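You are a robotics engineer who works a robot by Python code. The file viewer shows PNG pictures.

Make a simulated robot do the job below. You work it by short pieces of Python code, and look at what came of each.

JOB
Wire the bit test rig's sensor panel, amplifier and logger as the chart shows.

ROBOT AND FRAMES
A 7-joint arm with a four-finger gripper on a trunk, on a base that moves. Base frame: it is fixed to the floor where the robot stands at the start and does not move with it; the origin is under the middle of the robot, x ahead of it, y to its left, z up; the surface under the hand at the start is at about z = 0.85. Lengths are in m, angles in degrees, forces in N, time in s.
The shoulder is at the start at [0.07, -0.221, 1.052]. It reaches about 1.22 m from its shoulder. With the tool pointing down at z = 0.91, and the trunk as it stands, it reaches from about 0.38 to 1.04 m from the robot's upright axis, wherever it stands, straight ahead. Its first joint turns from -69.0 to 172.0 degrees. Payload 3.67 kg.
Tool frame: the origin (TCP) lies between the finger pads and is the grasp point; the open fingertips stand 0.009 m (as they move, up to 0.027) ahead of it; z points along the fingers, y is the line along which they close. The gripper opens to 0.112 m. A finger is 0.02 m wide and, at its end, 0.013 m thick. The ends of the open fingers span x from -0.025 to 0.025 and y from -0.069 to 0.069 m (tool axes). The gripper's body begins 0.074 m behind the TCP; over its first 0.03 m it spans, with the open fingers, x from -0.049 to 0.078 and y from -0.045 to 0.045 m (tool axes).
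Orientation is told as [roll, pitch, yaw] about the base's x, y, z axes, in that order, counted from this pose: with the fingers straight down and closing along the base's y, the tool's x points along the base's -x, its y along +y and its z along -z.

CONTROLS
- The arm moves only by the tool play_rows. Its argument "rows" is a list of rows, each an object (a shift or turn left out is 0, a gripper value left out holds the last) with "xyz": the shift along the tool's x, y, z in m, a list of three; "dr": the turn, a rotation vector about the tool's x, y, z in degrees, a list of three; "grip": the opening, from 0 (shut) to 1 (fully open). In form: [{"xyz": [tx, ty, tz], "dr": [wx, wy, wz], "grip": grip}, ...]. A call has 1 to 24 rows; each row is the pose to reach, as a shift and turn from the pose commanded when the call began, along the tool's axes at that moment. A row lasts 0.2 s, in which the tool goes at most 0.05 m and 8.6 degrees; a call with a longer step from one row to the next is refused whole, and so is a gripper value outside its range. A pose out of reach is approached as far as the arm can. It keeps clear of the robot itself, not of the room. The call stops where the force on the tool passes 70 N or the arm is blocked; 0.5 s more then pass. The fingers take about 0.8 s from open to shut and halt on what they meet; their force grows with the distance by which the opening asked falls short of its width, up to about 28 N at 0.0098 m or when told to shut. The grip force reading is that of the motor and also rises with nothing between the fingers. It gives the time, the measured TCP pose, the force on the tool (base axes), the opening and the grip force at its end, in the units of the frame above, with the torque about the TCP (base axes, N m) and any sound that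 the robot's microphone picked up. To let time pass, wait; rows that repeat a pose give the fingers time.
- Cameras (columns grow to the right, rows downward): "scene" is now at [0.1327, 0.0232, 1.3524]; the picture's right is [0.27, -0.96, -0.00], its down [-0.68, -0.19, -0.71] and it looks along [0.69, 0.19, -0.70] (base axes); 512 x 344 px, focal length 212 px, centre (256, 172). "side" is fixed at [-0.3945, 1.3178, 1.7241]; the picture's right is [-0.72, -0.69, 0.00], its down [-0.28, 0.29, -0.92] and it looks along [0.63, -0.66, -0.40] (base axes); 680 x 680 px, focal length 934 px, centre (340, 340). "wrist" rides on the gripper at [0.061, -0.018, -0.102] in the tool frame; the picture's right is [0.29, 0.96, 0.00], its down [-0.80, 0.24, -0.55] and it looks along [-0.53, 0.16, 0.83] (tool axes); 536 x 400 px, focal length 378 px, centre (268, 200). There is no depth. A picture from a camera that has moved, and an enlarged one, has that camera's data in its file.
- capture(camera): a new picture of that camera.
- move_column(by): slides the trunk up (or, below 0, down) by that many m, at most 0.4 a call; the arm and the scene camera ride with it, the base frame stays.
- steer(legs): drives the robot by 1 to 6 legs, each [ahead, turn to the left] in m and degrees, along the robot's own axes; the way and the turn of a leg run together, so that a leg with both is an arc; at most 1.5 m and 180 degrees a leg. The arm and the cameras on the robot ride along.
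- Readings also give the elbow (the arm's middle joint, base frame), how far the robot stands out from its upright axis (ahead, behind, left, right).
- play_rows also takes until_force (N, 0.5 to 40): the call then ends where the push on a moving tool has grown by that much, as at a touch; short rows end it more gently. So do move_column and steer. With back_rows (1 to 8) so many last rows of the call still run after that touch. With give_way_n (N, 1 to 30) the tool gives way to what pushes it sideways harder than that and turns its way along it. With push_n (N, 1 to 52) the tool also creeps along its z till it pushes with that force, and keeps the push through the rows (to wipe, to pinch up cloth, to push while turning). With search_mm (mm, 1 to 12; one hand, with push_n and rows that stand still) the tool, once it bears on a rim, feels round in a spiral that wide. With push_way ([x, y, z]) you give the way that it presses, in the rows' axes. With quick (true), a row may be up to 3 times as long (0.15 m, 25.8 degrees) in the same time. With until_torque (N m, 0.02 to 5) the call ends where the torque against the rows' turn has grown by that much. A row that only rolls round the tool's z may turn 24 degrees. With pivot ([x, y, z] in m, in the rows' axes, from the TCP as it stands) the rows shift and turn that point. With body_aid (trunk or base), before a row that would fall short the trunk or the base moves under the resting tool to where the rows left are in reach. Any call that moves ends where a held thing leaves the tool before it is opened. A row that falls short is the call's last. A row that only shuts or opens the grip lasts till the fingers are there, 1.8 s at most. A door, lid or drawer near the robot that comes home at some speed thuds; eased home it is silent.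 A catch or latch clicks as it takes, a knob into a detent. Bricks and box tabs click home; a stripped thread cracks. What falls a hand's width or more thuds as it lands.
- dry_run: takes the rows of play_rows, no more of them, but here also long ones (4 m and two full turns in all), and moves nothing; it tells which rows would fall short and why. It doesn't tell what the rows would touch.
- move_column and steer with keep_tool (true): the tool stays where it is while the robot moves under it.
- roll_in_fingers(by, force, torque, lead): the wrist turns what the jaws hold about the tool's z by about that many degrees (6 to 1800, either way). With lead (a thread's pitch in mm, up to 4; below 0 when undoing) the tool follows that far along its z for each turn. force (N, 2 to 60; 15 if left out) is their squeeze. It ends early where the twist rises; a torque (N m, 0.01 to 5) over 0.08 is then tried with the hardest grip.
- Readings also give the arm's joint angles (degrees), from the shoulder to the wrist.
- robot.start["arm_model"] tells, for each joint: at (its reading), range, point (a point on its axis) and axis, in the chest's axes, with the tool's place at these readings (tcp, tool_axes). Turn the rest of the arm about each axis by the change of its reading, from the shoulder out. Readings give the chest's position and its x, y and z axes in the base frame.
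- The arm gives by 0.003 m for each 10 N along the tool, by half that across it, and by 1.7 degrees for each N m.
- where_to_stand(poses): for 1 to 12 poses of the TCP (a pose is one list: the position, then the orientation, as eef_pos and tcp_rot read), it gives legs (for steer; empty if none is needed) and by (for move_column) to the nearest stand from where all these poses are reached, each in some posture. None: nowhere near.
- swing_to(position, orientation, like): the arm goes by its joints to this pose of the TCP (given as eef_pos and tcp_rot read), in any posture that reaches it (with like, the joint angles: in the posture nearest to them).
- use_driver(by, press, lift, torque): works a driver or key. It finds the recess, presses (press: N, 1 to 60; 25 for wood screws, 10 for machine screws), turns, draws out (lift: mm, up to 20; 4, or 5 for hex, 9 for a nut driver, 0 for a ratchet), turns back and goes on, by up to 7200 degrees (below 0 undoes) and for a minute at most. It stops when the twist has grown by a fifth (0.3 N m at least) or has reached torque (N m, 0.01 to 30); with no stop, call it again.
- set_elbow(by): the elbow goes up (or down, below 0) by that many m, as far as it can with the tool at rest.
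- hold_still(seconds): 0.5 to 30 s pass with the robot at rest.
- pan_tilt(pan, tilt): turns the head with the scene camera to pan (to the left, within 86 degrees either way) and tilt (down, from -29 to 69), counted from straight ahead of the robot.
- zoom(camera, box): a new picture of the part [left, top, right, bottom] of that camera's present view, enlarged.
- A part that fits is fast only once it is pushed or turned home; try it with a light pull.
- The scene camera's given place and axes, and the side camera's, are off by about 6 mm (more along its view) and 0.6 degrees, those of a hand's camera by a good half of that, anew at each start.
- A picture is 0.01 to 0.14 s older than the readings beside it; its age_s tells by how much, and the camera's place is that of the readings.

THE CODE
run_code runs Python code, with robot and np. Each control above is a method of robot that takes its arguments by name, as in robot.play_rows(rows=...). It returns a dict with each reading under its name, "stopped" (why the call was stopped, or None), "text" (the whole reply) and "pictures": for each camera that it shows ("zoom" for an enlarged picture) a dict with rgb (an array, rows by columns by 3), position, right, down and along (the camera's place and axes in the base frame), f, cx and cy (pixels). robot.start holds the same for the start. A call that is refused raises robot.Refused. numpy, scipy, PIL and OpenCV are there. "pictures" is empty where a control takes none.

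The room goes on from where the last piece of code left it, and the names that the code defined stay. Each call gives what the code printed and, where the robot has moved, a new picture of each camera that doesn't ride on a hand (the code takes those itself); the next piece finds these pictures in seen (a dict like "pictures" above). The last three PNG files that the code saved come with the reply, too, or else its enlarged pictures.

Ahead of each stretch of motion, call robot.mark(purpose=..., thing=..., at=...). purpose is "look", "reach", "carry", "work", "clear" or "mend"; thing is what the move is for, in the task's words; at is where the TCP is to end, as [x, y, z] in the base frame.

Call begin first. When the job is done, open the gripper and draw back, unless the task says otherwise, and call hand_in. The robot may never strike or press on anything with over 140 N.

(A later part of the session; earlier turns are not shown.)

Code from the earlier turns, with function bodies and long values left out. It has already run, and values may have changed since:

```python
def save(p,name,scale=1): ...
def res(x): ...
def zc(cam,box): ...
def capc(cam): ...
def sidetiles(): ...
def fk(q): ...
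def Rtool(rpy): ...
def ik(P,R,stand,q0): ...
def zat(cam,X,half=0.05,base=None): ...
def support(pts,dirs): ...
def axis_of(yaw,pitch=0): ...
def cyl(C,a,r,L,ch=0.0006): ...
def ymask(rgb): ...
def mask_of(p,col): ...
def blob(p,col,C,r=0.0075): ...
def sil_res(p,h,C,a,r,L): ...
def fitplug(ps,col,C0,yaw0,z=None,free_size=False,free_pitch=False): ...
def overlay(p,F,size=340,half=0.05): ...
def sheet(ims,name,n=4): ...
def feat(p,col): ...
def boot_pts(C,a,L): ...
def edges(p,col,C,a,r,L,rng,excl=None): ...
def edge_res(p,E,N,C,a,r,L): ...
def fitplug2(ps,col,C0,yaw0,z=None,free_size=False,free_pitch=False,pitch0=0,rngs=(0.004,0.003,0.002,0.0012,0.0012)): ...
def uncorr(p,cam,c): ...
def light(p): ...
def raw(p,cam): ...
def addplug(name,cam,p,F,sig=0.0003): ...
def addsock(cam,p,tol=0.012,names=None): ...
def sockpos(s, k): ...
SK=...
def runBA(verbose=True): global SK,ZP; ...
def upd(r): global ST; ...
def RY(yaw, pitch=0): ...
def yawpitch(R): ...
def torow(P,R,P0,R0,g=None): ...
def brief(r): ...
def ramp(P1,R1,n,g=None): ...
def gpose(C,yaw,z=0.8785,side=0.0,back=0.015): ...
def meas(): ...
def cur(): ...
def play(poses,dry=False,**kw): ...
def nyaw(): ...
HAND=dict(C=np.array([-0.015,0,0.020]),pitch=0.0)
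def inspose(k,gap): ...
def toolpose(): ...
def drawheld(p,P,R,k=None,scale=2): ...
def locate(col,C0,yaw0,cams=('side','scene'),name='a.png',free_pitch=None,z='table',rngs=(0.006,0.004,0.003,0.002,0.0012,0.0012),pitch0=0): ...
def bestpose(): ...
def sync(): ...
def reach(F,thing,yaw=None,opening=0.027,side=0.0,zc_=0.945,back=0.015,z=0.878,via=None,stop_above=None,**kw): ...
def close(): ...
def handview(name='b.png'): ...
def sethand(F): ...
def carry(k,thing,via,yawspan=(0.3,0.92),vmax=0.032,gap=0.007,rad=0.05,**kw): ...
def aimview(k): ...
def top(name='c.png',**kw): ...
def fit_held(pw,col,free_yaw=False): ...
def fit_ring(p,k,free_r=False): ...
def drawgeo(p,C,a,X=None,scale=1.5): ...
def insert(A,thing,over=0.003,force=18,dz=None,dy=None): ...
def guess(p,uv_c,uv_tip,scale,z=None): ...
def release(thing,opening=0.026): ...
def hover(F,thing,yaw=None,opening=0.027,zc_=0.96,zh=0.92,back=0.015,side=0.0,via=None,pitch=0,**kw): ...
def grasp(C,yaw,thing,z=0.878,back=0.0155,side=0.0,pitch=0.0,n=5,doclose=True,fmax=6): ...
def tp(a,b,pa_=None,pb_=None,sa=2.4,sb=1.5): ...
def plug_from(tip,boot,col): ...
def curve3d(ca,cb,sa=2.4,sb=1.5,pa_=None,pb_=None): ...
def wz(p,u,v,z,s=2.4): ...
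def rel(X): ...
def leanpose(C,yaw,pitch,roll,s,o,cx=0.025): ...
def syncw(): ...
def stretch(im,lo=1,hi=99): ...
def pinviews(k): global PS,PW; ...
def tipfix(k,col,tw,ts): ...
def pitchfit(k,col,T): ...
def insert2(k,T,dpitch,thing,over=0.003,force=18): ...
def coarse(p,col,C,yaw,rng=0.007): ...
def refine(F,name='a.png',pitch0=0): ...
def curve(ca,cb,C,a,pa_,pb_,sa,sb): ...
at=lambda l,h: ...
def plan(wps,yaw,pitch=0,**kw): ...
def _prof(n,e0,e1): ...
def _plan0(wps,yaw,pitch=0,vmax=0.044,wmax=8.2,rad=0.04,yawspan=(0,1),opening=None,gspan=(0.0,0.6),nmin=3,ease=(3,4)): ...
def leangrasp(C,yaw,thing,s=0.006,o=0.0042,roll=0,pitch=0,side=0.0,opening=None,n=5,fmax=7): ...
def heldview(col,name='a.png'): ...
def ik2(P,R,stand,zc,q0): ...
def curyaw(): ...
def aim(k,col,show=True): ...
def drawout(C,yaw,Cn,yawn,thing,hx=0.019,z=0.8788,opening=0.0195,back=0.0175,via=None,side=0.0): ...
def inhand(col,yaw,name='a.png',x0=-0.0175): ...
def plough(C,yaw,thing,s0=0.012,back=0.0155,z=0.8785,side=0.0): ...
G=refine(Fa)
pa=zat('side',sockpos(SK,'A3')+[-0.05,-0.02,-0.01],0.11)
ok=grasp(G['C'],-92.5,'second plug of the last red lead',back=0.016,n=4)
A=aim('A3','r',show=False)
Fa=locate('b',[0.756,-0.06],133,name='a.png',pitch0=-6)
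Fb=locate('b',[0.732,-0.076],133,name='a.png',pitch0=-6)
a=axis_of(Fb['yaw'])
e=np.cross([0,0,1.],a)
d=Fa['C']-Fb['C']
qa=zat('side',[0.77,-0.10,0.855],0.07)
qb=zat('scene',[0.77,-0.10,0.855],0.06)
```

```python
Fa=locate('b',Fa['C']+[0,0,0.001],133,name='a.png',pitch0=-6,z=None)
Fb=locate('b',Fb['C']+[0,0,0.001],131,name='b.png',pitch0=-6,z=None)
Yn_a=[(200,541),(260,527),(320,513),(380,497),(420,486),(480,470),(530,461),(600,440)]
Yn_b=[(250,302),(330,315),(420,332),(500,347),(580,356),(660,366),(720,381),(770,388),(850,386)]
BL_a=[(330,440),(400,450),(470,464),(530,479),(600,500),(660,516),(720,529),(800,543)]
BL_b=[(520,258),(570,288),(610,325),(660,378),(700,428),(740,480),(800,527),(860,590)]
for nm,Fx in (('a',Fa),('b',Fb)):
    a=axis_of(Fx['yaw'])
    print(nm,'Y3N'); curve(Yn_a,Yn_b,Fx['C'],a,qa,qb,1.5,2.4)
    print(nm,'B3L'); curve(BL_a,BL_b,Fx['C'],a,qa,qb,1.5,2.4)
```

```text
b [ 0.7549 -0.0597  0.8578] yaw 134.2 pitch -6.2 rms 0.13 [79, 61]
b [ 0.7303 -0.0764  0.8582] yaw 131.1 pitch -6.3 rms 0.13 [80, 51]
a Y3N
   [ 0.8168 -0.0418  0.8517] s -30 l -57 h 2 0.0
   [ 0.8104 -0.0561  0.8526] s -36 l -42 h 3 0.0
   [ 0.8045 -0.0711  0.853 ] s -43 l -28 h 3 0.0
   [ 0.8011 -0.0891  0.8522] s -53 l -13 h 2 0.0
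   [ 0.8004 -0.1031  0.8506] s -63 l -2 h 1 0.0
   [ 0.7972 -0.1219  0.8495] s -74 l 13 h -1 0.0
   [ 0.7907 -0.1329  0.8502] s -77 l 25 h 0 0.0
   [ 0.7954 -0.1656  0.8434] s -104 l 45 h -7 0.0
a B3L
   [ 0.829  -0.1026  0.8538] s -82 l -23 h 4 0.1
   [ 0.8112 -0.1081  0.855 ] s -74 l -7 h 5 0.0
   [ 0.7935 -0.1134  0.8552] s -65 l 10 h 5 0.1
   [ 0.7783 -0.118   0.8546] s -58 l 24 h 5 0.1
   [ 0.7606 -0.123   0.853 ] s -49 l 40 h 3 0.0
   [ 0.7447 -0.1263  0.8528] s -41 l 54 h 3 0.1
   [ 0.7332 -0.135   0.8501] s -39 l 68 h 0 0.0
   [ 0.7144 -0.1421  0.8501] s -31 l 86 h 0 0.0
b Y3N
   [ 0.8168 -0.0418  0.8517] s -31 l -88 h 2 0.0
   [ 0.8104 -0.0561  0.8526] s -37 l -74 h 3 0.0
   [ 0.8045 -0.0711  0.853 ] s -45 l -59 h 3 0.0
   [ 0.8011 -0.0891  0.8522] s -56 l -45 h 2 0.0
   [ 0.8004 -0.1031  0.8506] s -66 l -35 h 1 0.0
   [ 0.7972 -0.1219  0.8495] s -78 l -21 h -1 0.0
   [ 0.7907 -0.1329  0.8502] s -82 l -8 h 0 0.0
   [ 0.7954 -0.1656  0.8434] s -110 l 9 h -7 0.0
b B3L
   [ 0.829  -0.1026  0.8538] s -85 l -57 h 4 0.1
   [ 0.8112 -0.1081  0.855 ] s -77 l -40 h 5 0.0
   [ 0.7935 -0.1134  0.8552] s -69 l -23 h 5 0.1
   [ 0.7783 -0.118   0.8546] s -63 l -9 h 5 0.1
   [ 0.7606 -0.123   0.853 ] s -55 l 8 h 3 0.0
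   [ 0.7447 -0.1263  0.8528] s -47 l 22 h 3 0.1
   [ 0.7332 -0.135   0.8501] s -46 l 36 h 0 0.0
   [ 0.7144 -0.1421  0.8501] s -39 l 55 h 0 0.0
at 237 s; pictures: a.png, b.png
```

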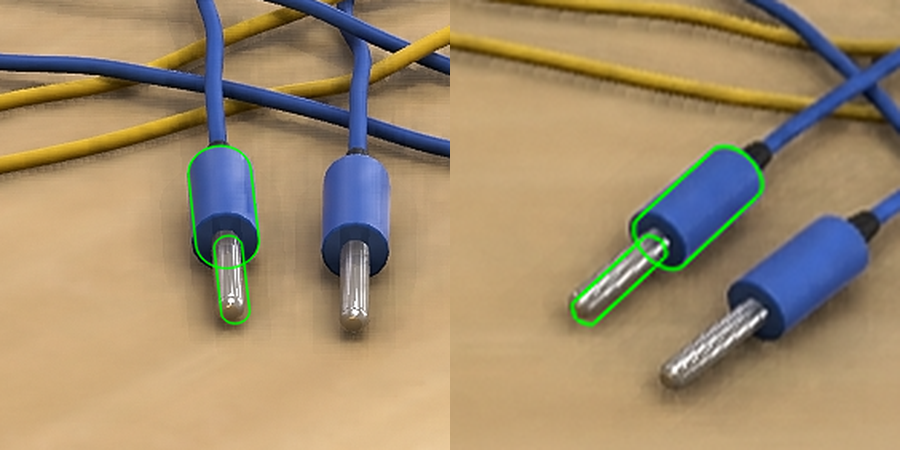

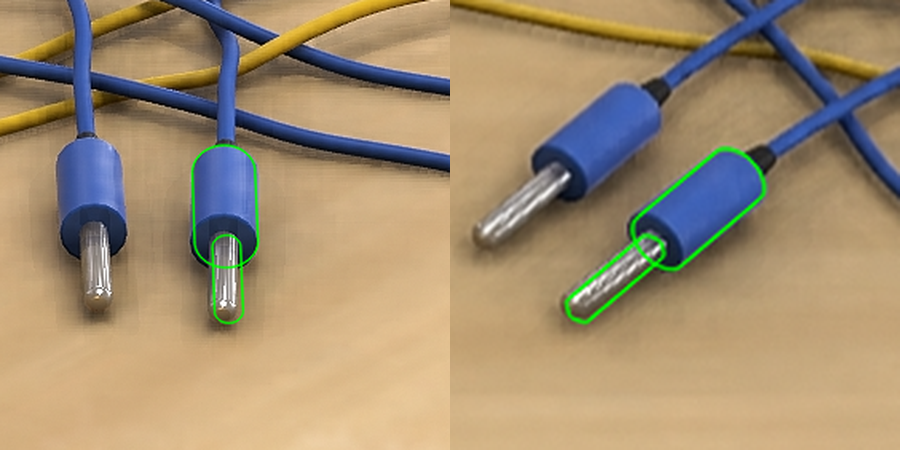

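```python
r=release('red plug in IN 3',0.0215)
r=hover(Fa,'first plug of the second blue lead',yaw=133.5,opening=0.0215,back=0.0115,side=-0.0015,zh=0.915,zc_=0.965,pitch=-6)
G=refine(Fa,pitch0=-6.3)
handview('b.png')
```

```text
t 237.4 pos [0.9608, 0.1739, 0.9102] rot [0.0, -0.1, 1.0] F [-0.2, -0.4, 0.5] T [0.0, 0.01, 0.0] open 0.0212 gf 0.1 stop None
    joint angles: [137.3, 31.0, 2.9, 80.1, -29.3, -57.2, 30.9] | joints allow a turn about the tool's z of: [190.0, -220.0]
t 242.2 pos [0.7642, -0.0674, 0.9156] rot [0.1, 6.2, 133.1] F [-0.3, 0.9, 0.4] T [0.05, 0.03, -0.01] open 0.0212 gf 0.0 stop None
    joint angles: [166.6, 28.7, -29.8, 117.2, -36.8, -37.1, -106.3] | joints allow a turn about the tool's z of: [360.0, -70.0]
refined [ 0.7519 -0.0594  0.8578] yaw 135.4 rms 0.18 [74] shift [-0.003   0.0004  0.    ] in tool [-0.0198  0.0027  0.0558]
at 242 s; pictures: scene, side, a.png, b.png
```

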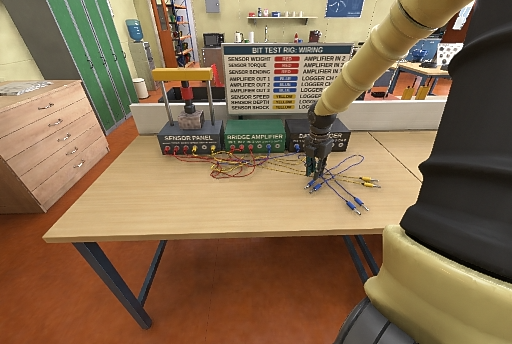

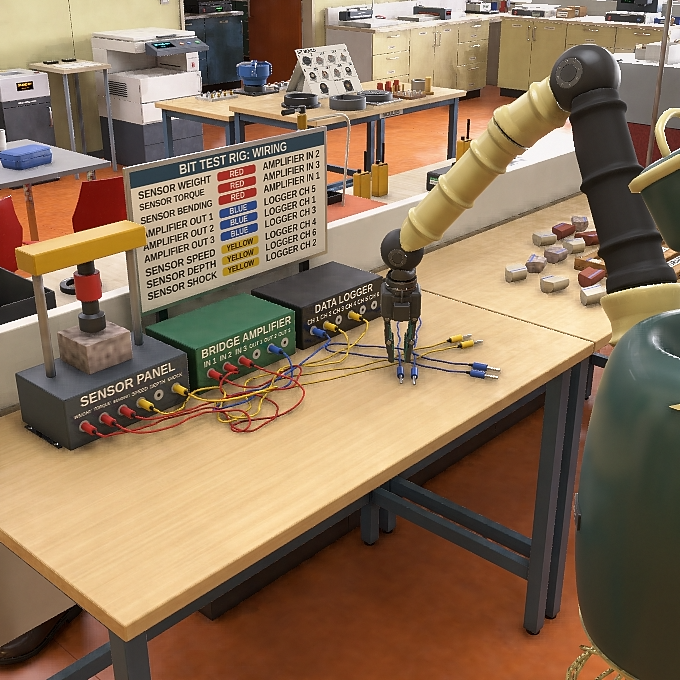

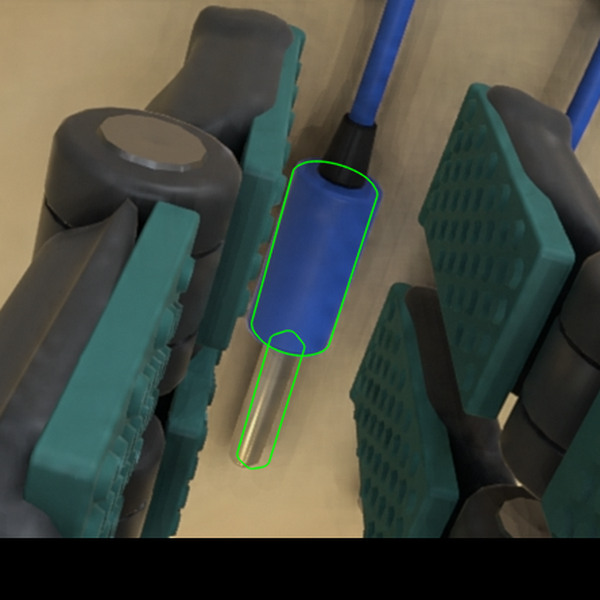

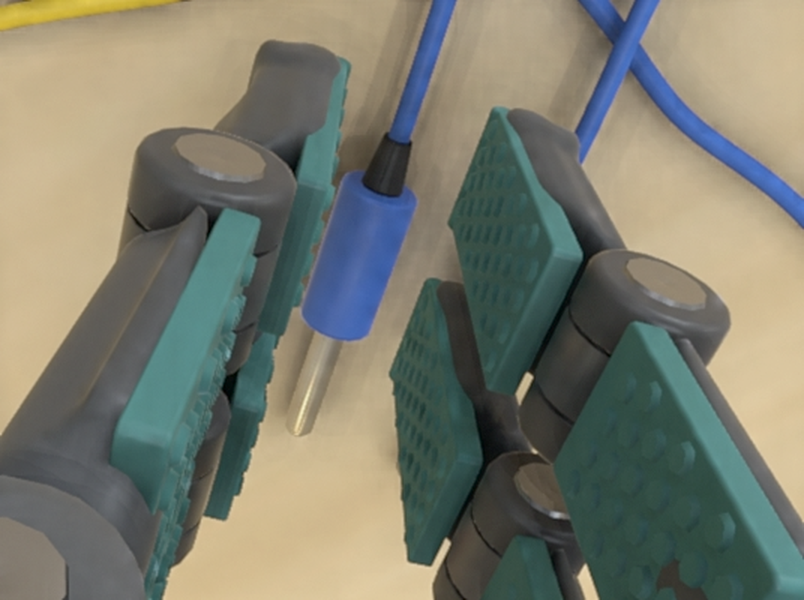

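```python
ok=grasp(G['C'],133.5,'first plug of the second blue lead',back=0.0162,side=-0.0012,pitch=-6,z=0.8778,n=4)
print(ok); x=heldview('b')
pa=zat('side',G['C'],0.06); save(pa,'b.png',1.0)
pb=zat('scene',G['C'],0.06); save(pb,'c.png',2)
```

```text
t 243.2 pos [0.7638, -0.0688, 0.8805] rot [0.1, 6.1, 133.7] F [1.2, 0.0, 2.7] T [0.06, 0.01, -0.01] open 0.0212 gf 0.0 stop None
    joint angles: [163.2, 29.7, -29.8, 117.7, -38.2, -33.2, -105.4] | joints allow a turn about the tool's z of: [360.0, -80.0]
plug in tool [-0.017   0.0016  0.0205]
t 244.0 pos [0.7646, -0.0687, 0.8794] rot [0.1, 5.7, 133.7] F [-1.0, 0.7, 2.6] T [0.02, 0.04, 0.0] open 0.0143 gf 28.3 stop None
    mean force: [-0.35, 0.31, 3.12] | joint angles: [163.5, 30.2, -29.8, 117.6, -38.1, -33.5, -105.7] | joints allow a turn about the tool's z of: [360.0, -80.0]
hand {'C': array([-0.0164,  0.    ,  0.0204]), 'pitch': 0.0}
True
held [-0.0153  0.0016  0.    ] 40 6.65457879471415e-05
at 244 s; pictures: scene, side, a.png, b.png, c.png
```

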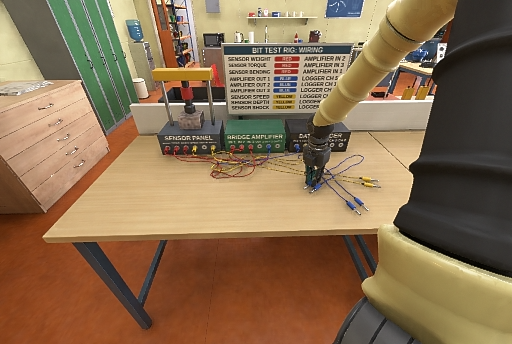

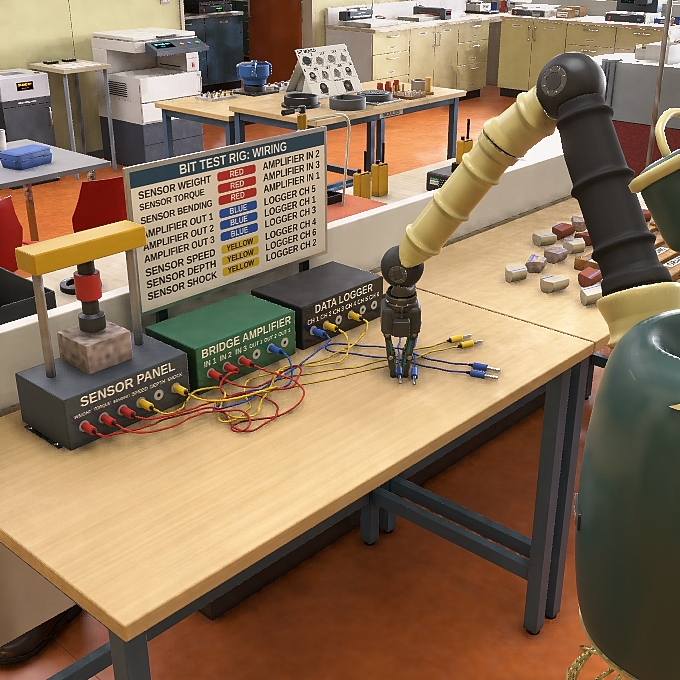

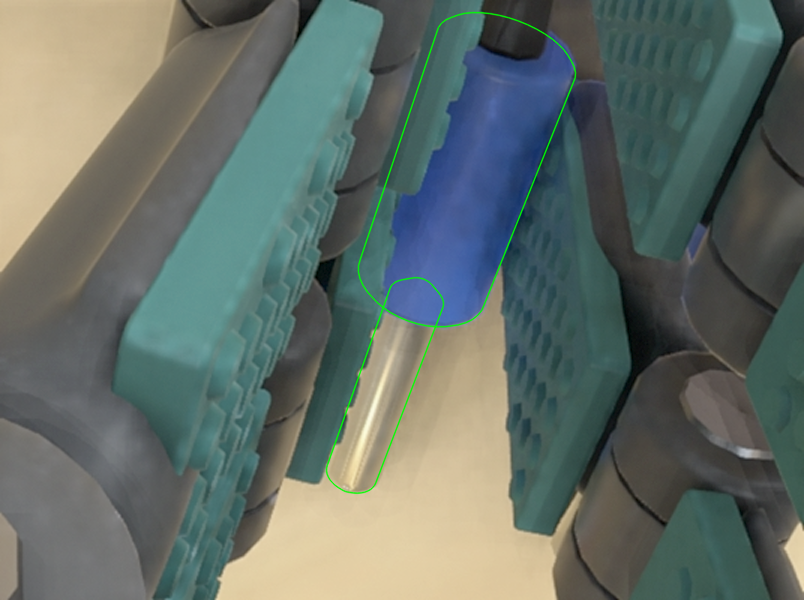

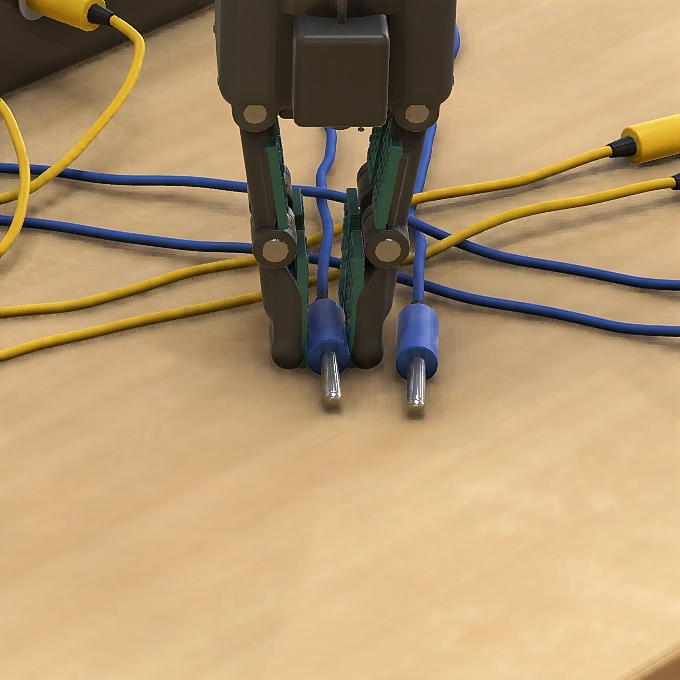

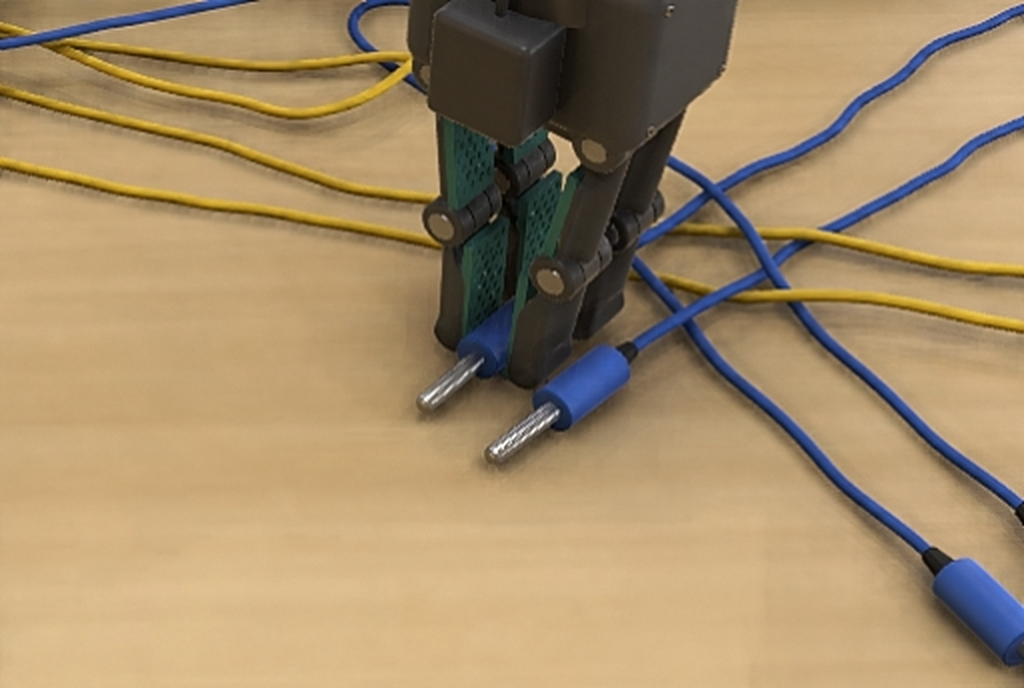

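```python
HAND['C'][0]=-0.0153
r=carry('L3','blue plug to CH 3',[[0.772,-0.068,0.92],[0.84,-0.065,0.937],[0.898,-0.115,0.94]],yawspan=(0.05,0.85),vmax=0.03)
A=aim('L3','b'); top()
```

```text
t 249.2 pos [0.9335, -0.1243, 0.9101] rot [-0.1, -0.3, 1.0] F [0.0, 0.1, -0.8] T [-0.03, 0.02, 0.01] open 0.0143 gf 27.8 stop None
    joint angles: [140.7, 21.9, -41.9, 87.7, 15.8, -50.2, -21.4] | joints allow a turn about the tool's z of: [220.0, -200.0]
held [-0.0153  0.0016] 41 0.12 ring [-0.0002 -0.0015] 46 | dy -0.0017 (model -0.0000) dz -0.0009 gap 0.0049 (wrist 0.0043 model 0.0057) yaw/pitch [1.  0.3]
at 249 s; pictures: scene, side, a.png, c.png
```

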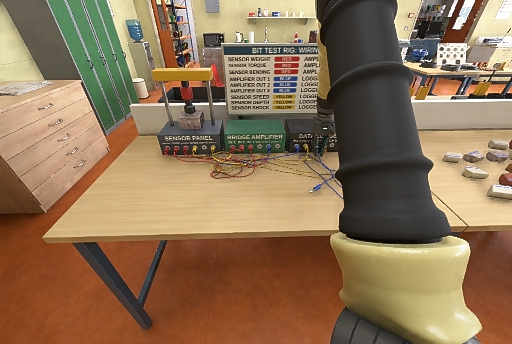

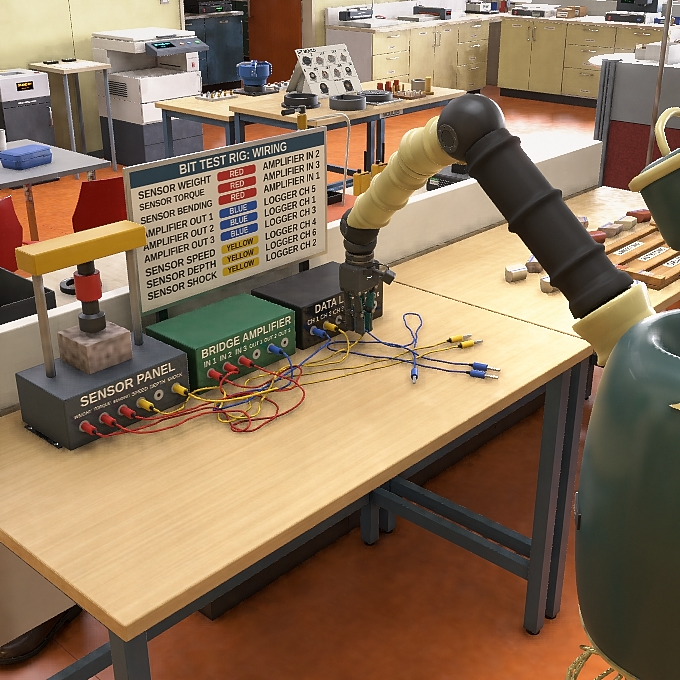

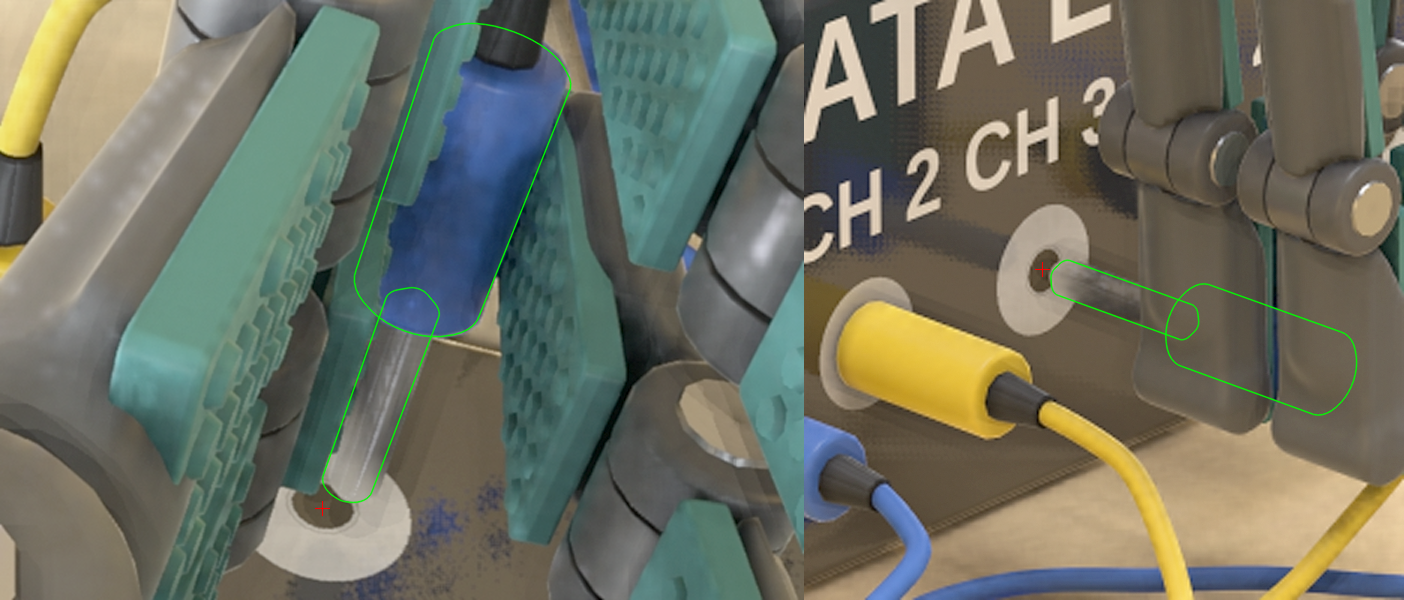

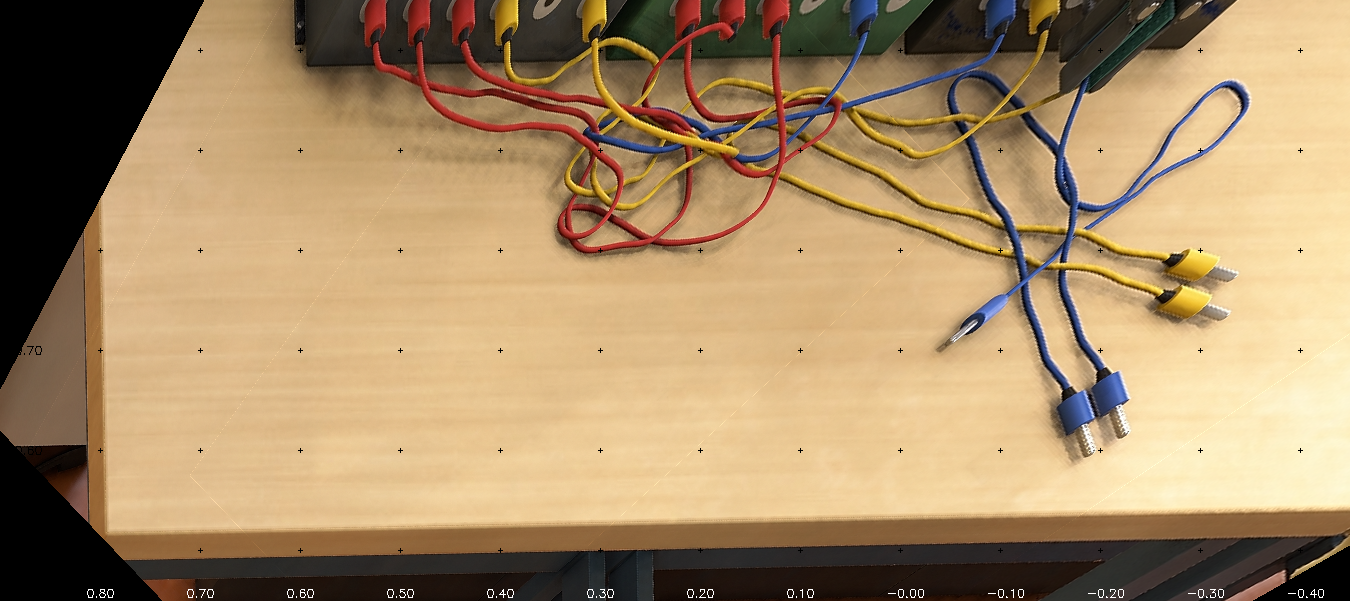

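```python
r=insert(A,'blue plug into CH 3',dz=-0.0006,dy=-0.0015,over=0.0035,force=22)
A=aim('L3','b')
Fb=locate('b',Fb['C'],131,name='b.png',pitch0=-6,z=None)
```

```text
t 251.5 pos [0.9667, -0.1264, 0.9094] rot [0.1, 0.4, 1.0] F [-8.8, 0.1, -3.1] T [0.02, 0.38, 0.0] open 0.0143 gf 28.0 stop None
    joint angles: [137.4, 23.7, -40.9, 80.8, 15.6, -54.3, -20.2] | joints allow a turn about the tool's z of: [220.0, -200.0] | heard: snap
went 0.0336 of 0.0349
held [-0.0153  0.0013] 39 0.17 ring [ 0.0001 -0.0019] 24 | dy 0.0001 (model 0.0022) dz 0.0009 gap -0.0285 (wrist -0.0290 model -0.0277) yaw/pitch [ 1.  -0.4]
b [ 0.7299 -0.076   0.8567] yaw 128.4 pitch -1.9 rms 0.05 [75, 68]
at 251 s; pictures: scene, side, a.png, b.png
```

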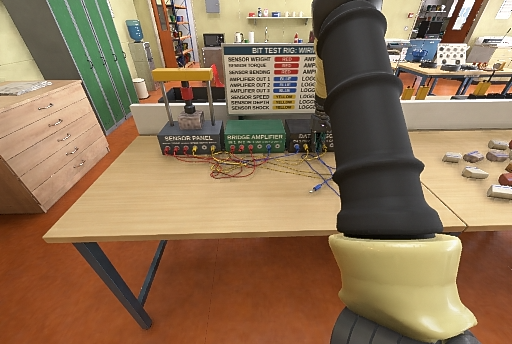

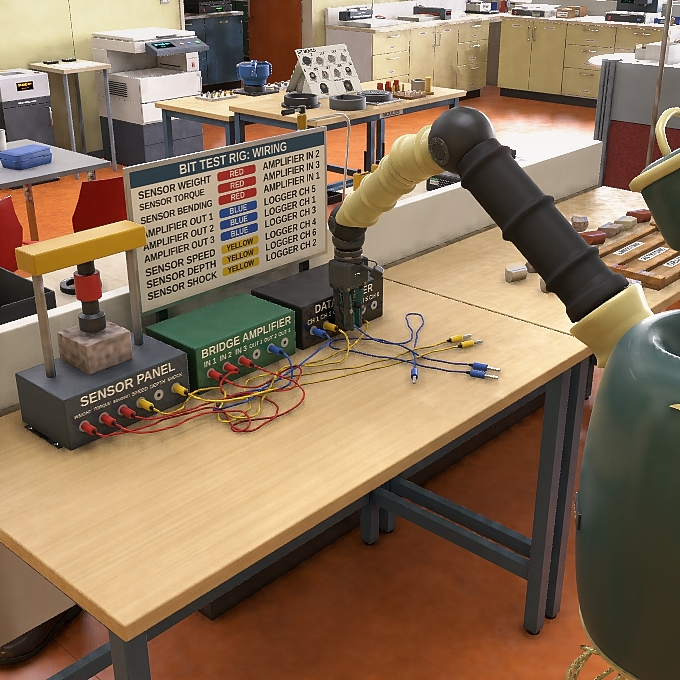

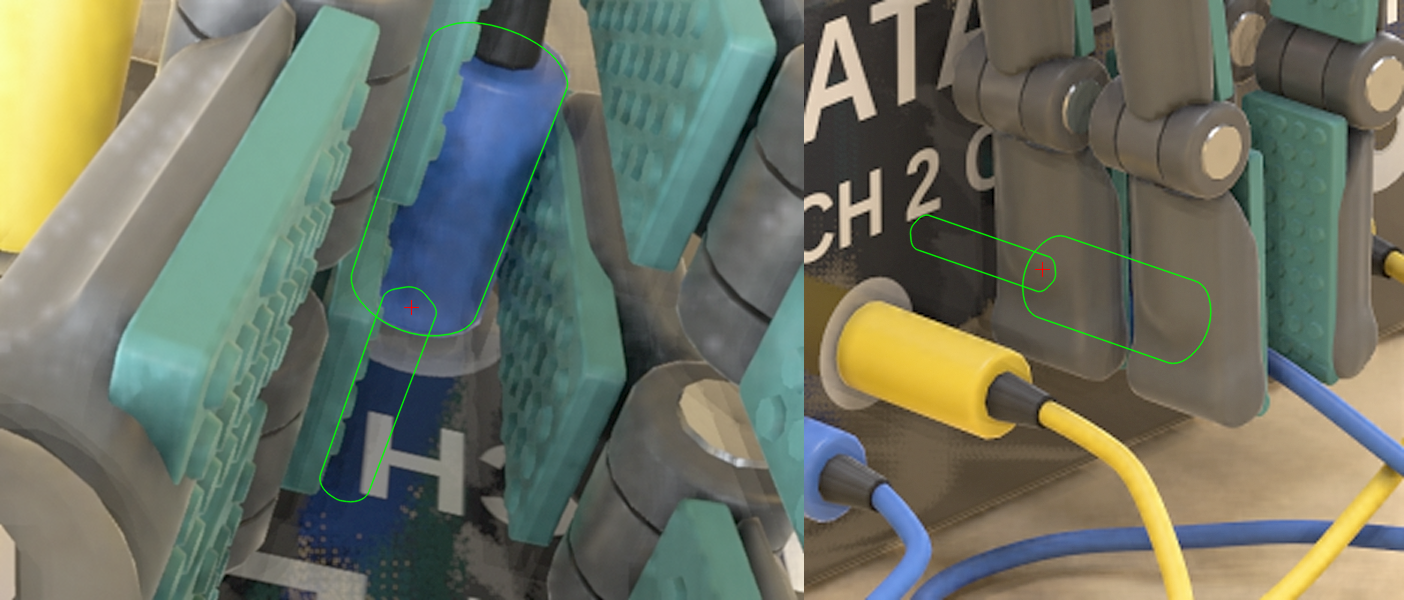

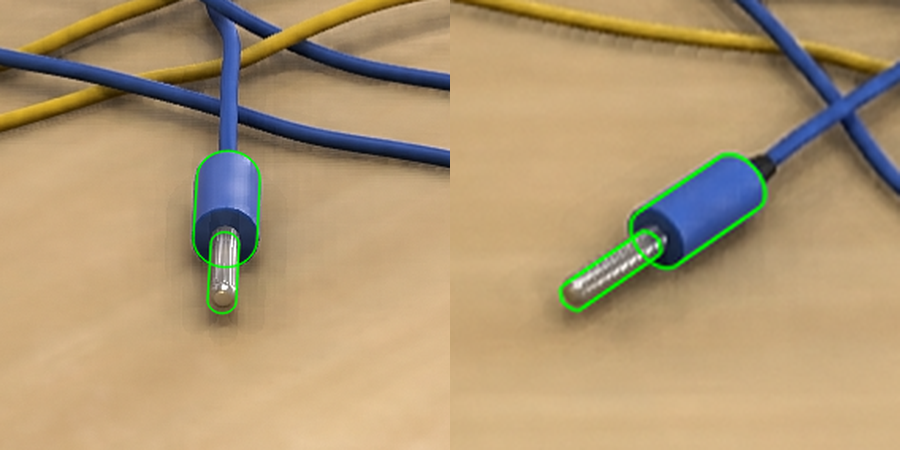

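```python
P,R=cur(); an=axis_of(nyaw())
r=play([(P+an*0.002-[0,0,0.0003],R,None)]*2,until_force=14)
A=aim('L3','b',show=False)
```

```text
t 252.1 pos [0.9672, -0.1246, 0.9086] rot [0.0, 0.3, 1.0] F [-12.2, -0.1, -1.2] T [0.01, 0.31, 0.02] open 0.0143 gf 27.1 stop None
    joint angles: [137.3, 23.8, -40.8, 80.6, 15.6, -54.3, -20.1] | joints allow a turn about the tool's z of: [220.0, -200.0]
held [-0.0153  0.0013] 40 0.15 ring [-0.0003 -0.0014] 22 | dy 0.0000 (model 0.0015) dz 0.0009 gap -0.0296 (wrist -0.0304 model -0.0285) yaw/pitch [ 1.  -0.4]
at 252 s; pictures: scene, side, 881_zoom.png
```

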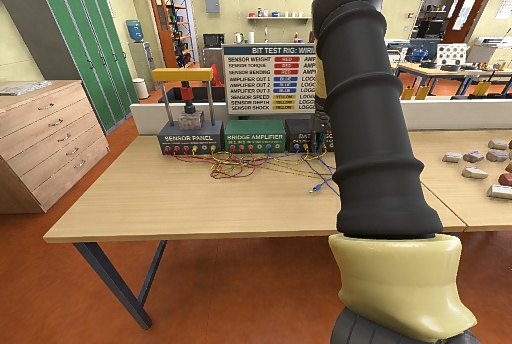

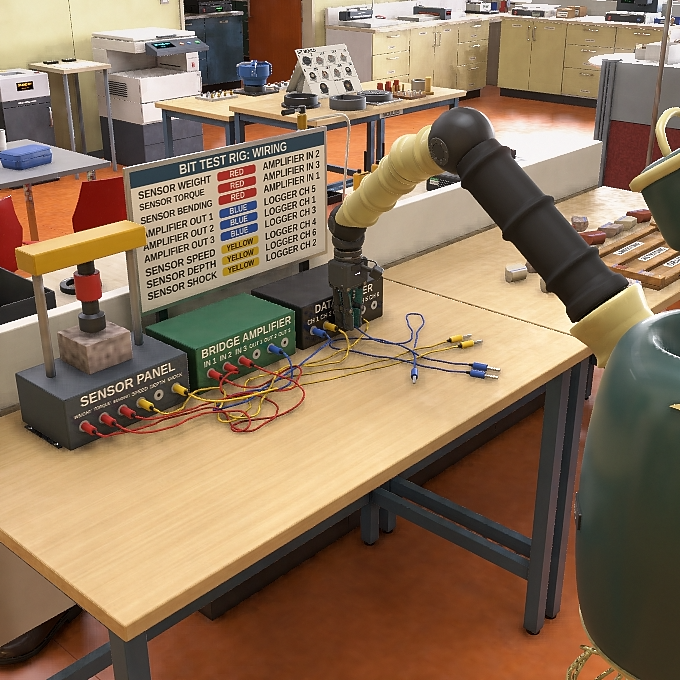

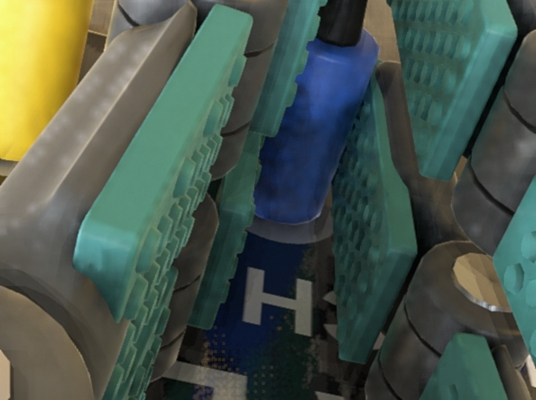

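```python
r=release('blue plug in CH 3',0.024)
Fb['C'][2]=0.857
r=hover(Fb,'second plug of the second blue lead',yaw=128.5,opening=0.024,back=0.014,zh=0.915,zc_=0.96,pitch=-2)
G=refine(Fb,pitch0=-2)
handview('b.png')
```

```text
t 253.1 pos [0.9671, -0.1265, 0.9083] rot [0.1, -0.2, 1.1] F [-1.1, -0.3, 0.6] T [0.0, -0.01, -0.02] open 0.0242 gf 0.1 stop None
    joint angles: [137.8, 23.6, -40.9, 81.4, 15.6, -53.4, -20.2] | joints allow a turn about the tool's z of: [220.0, -200.0]
t 257.5 pos [0.7379, -0.087, 0.9143] rot [-0.1, 1.8, 128.4] F [0.7, -0.6, -0.1] T [0.03, 0.0, 0.0] open 0.0242 gf 0.0 stop None
    joint angles: [165.3, 23.9, -36.2, 119.0, -19.2, -34.9, -119.3] | joints allow a turn about the tool's z of: [360.0, -60.0]
refined [ 0.7278 -0.0775  0.857 ] yaw 131.4 rms 0.08 [73] shift [-0.0021 -0.0014  0.    ] in tool [-0.0148  0.0008  0.0571]
at 258 s; pictures: scene, side, a.png, b.png
```

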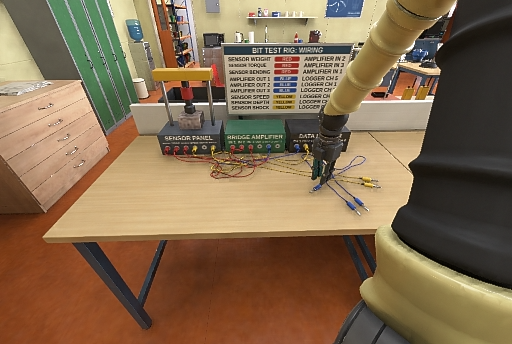

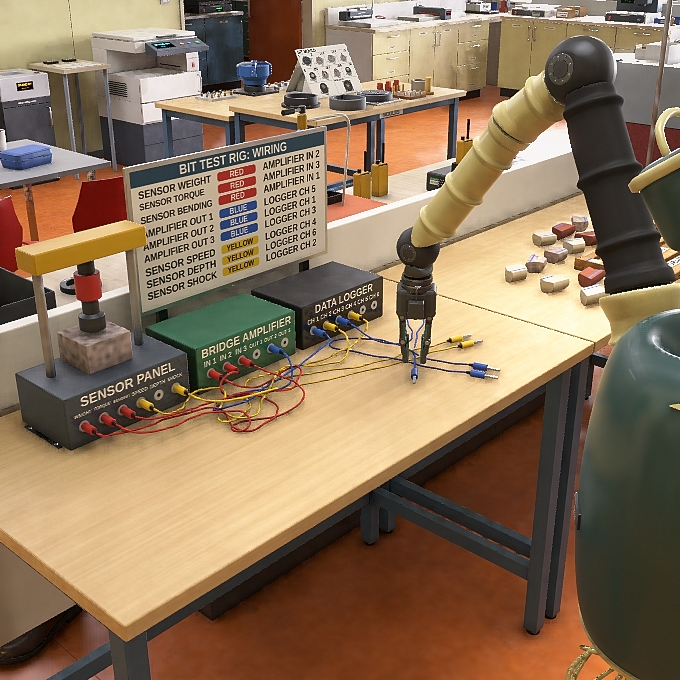

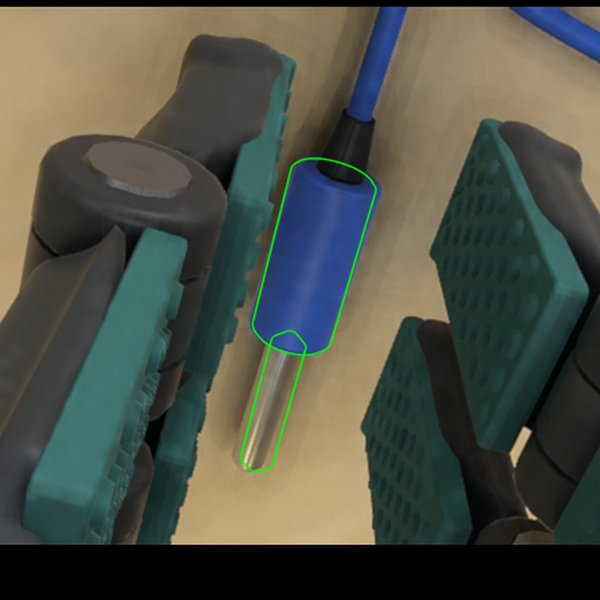

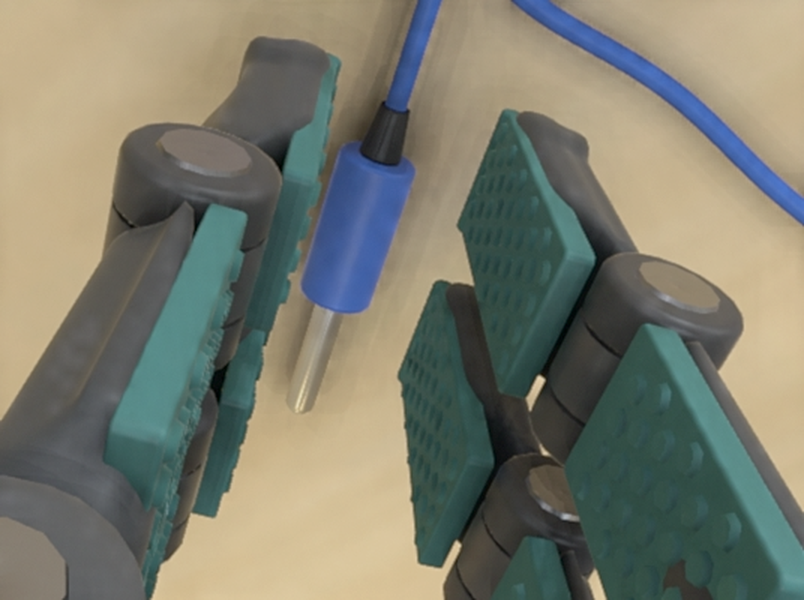

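```python
ok=grasp(G['C'],129,'second plug of the second blue lead',back=0.0165,pitch=-2,z=0.8778,n=4)
print(ok); x=heldview('b')
if ok:
    r=carry('A6','blue plug to OUT 3',[[0.738,-0.078,0.915],[0.81,0.0,0.942],[0.907,0.048,0.948]],yawspan=(0.05,0.8),vmax=0.028)
    A=aim('A6','b'); top()
```

```text
t 258.7 pos [0.7396, -0.0904, 0.8792] rot [0.1, 2.2, 128.9] F [-0.3, -0.5, -0.3] T [-0.05, 0.01, 0.02] open 0.0242 gf 0.1 stop None
    joint angles: [162.0, 25.5, -35.9, 119.2, -20.4, -31.1, -118.8] | joints allow a turn about the tool's z of: [360.0, -70.0]
plug in tool [-0.0168  0.0001  0.0209]
t 259.5 pos [0.7394, -0.0884, 0.8804] rot [0.1, 2.2, 128.9] F [-0.6, 0.8, 0.3] T [-0.02, 0.02, 0.02] open 0.0146 gf 27.2 stop None
    mean force: [-0.01, -0.42, 0.12] | joint angles: [162.0, 25.5, -35.8, 119.2, -20.4, -31.2, -118.8] | joints allow a turn about the tool's z of: [360.0, -70.0]
hand {'C': array([-0.0162,  0.    ,  0.0224]), 'pitch': 0.0}
True
held [-0.0181  0.0018  0.    ] 30 8.045924977019672e-05
t 264.7 pos [0.927, 0.0477, 0.9115] rot [0.0, -0.2, 1.3] F [-0.4, -0.2, 0.2] T [0.01, 0.04, 0.05] open 0.0146 gf 27.4 stop None
    joint angles: [132.1, 4.4, -42.5, 89.8, 34.8, -54.5, -22.2] | joints allow a turn about the tool's z of: [210.0, -210.0]
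held [-0.0181  0.0016] 38 0.14 ring [ 0.0002 -0.0002] 39 | dy -0.0011 (model 0.0005) dz 0.0006 gap 0.0047 (wrist 0.0045 model 0.0049) yaw/pitch [1.4 0.1]
at 265 s; pictures: scene, side, a.png, c.png
```

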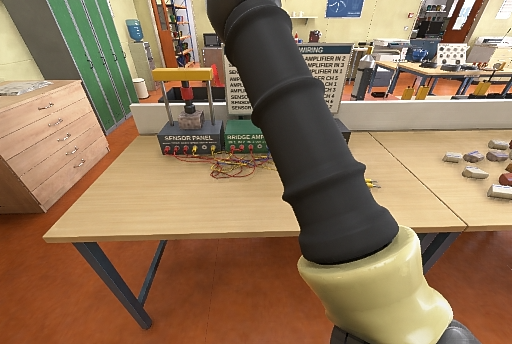

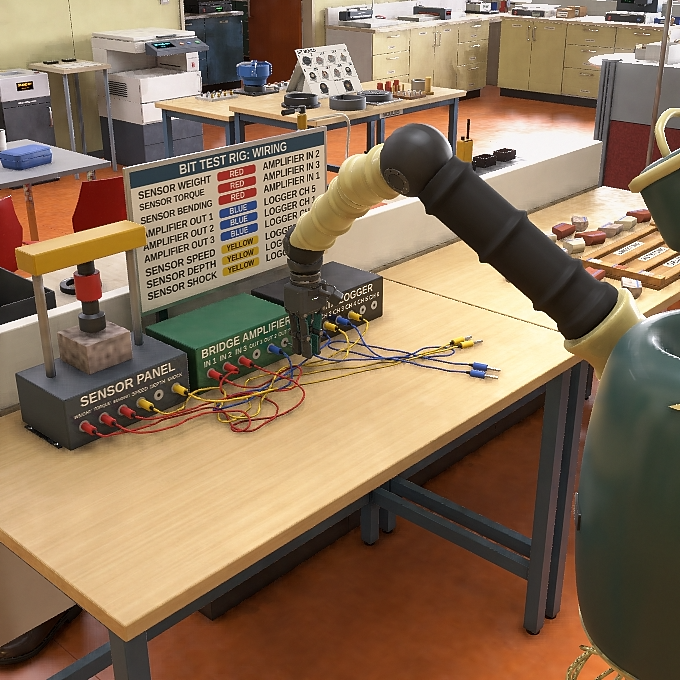

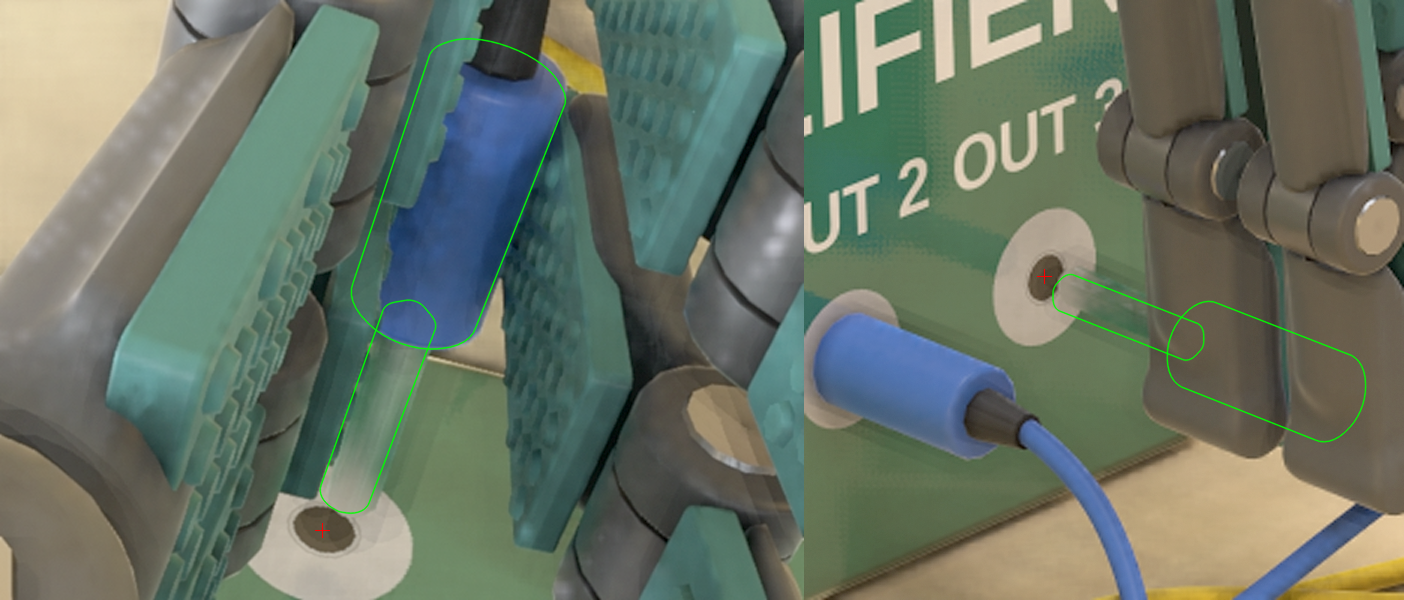

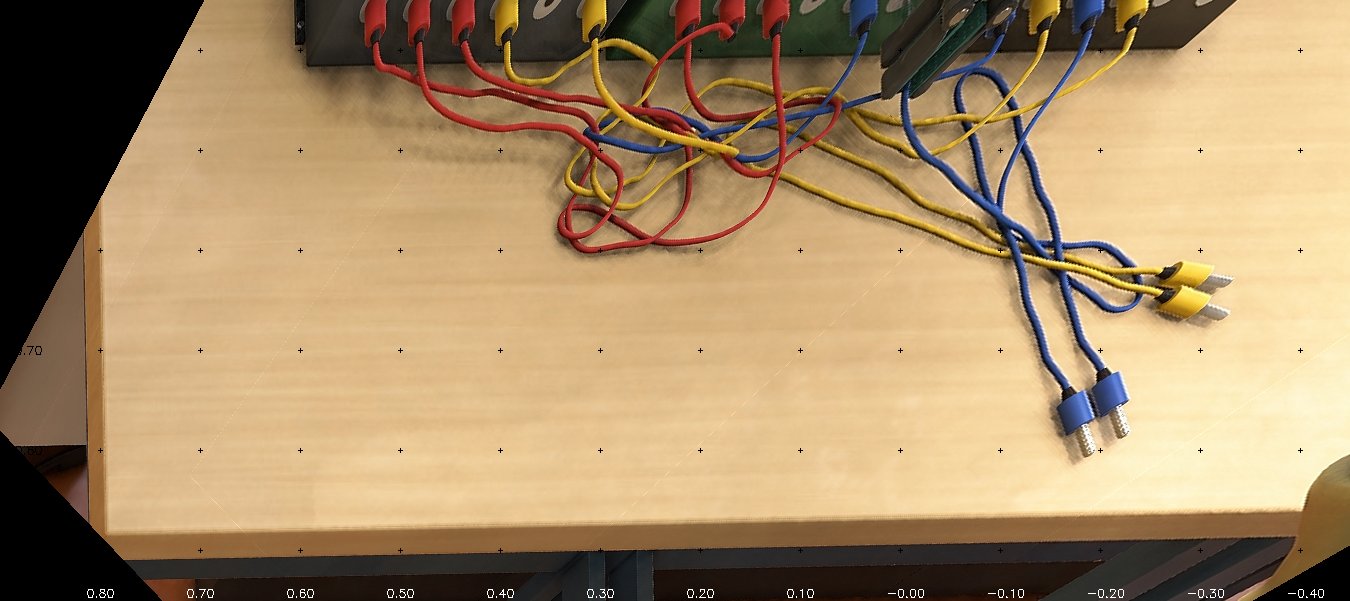

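```python
r=insert(A,'blue plug into OUT 3',dz=-0.0002,over=0.0048,force=22)
A=aim('A6','b',show=False)
qa=zat('side',[0.76,-0.19,0.855],0.12); save(qa,'a.png',2)
qa2=zat('side',[0.80,-0.12,0.855],0.06); save(qa2,'b.png',1.5)
top()
```

```text
t 266.9 pos [0.964, 0.0493, 0.91] rot [0.1, 0.9, 1.3] F [-14.3, -1.6, -3.3] T [-0.03, 0.5, -0.03] open 0.0146 gf 27.8 stop None
    joint angles: [128.6, 6.4, -43.2, 82.4, 34.5, -59.0, -20.6] | joints allow a turn about the tool's z of: [210.0, -210.0] | heard: snap
went 0.0358 of 0.0347
held [-0.018   0.0014] 40 0.14 ring [-0.0004 -0.003 ] 29 | dy -0.0001 (model 0.0012) dz 0.0029 gap -0.0312 (wrist -0.0318 model -0.0303) yaw/pitch [ 1.3 -0.9]
at 267 s; pictures: scene, side, a.png, b.png, c.png
```

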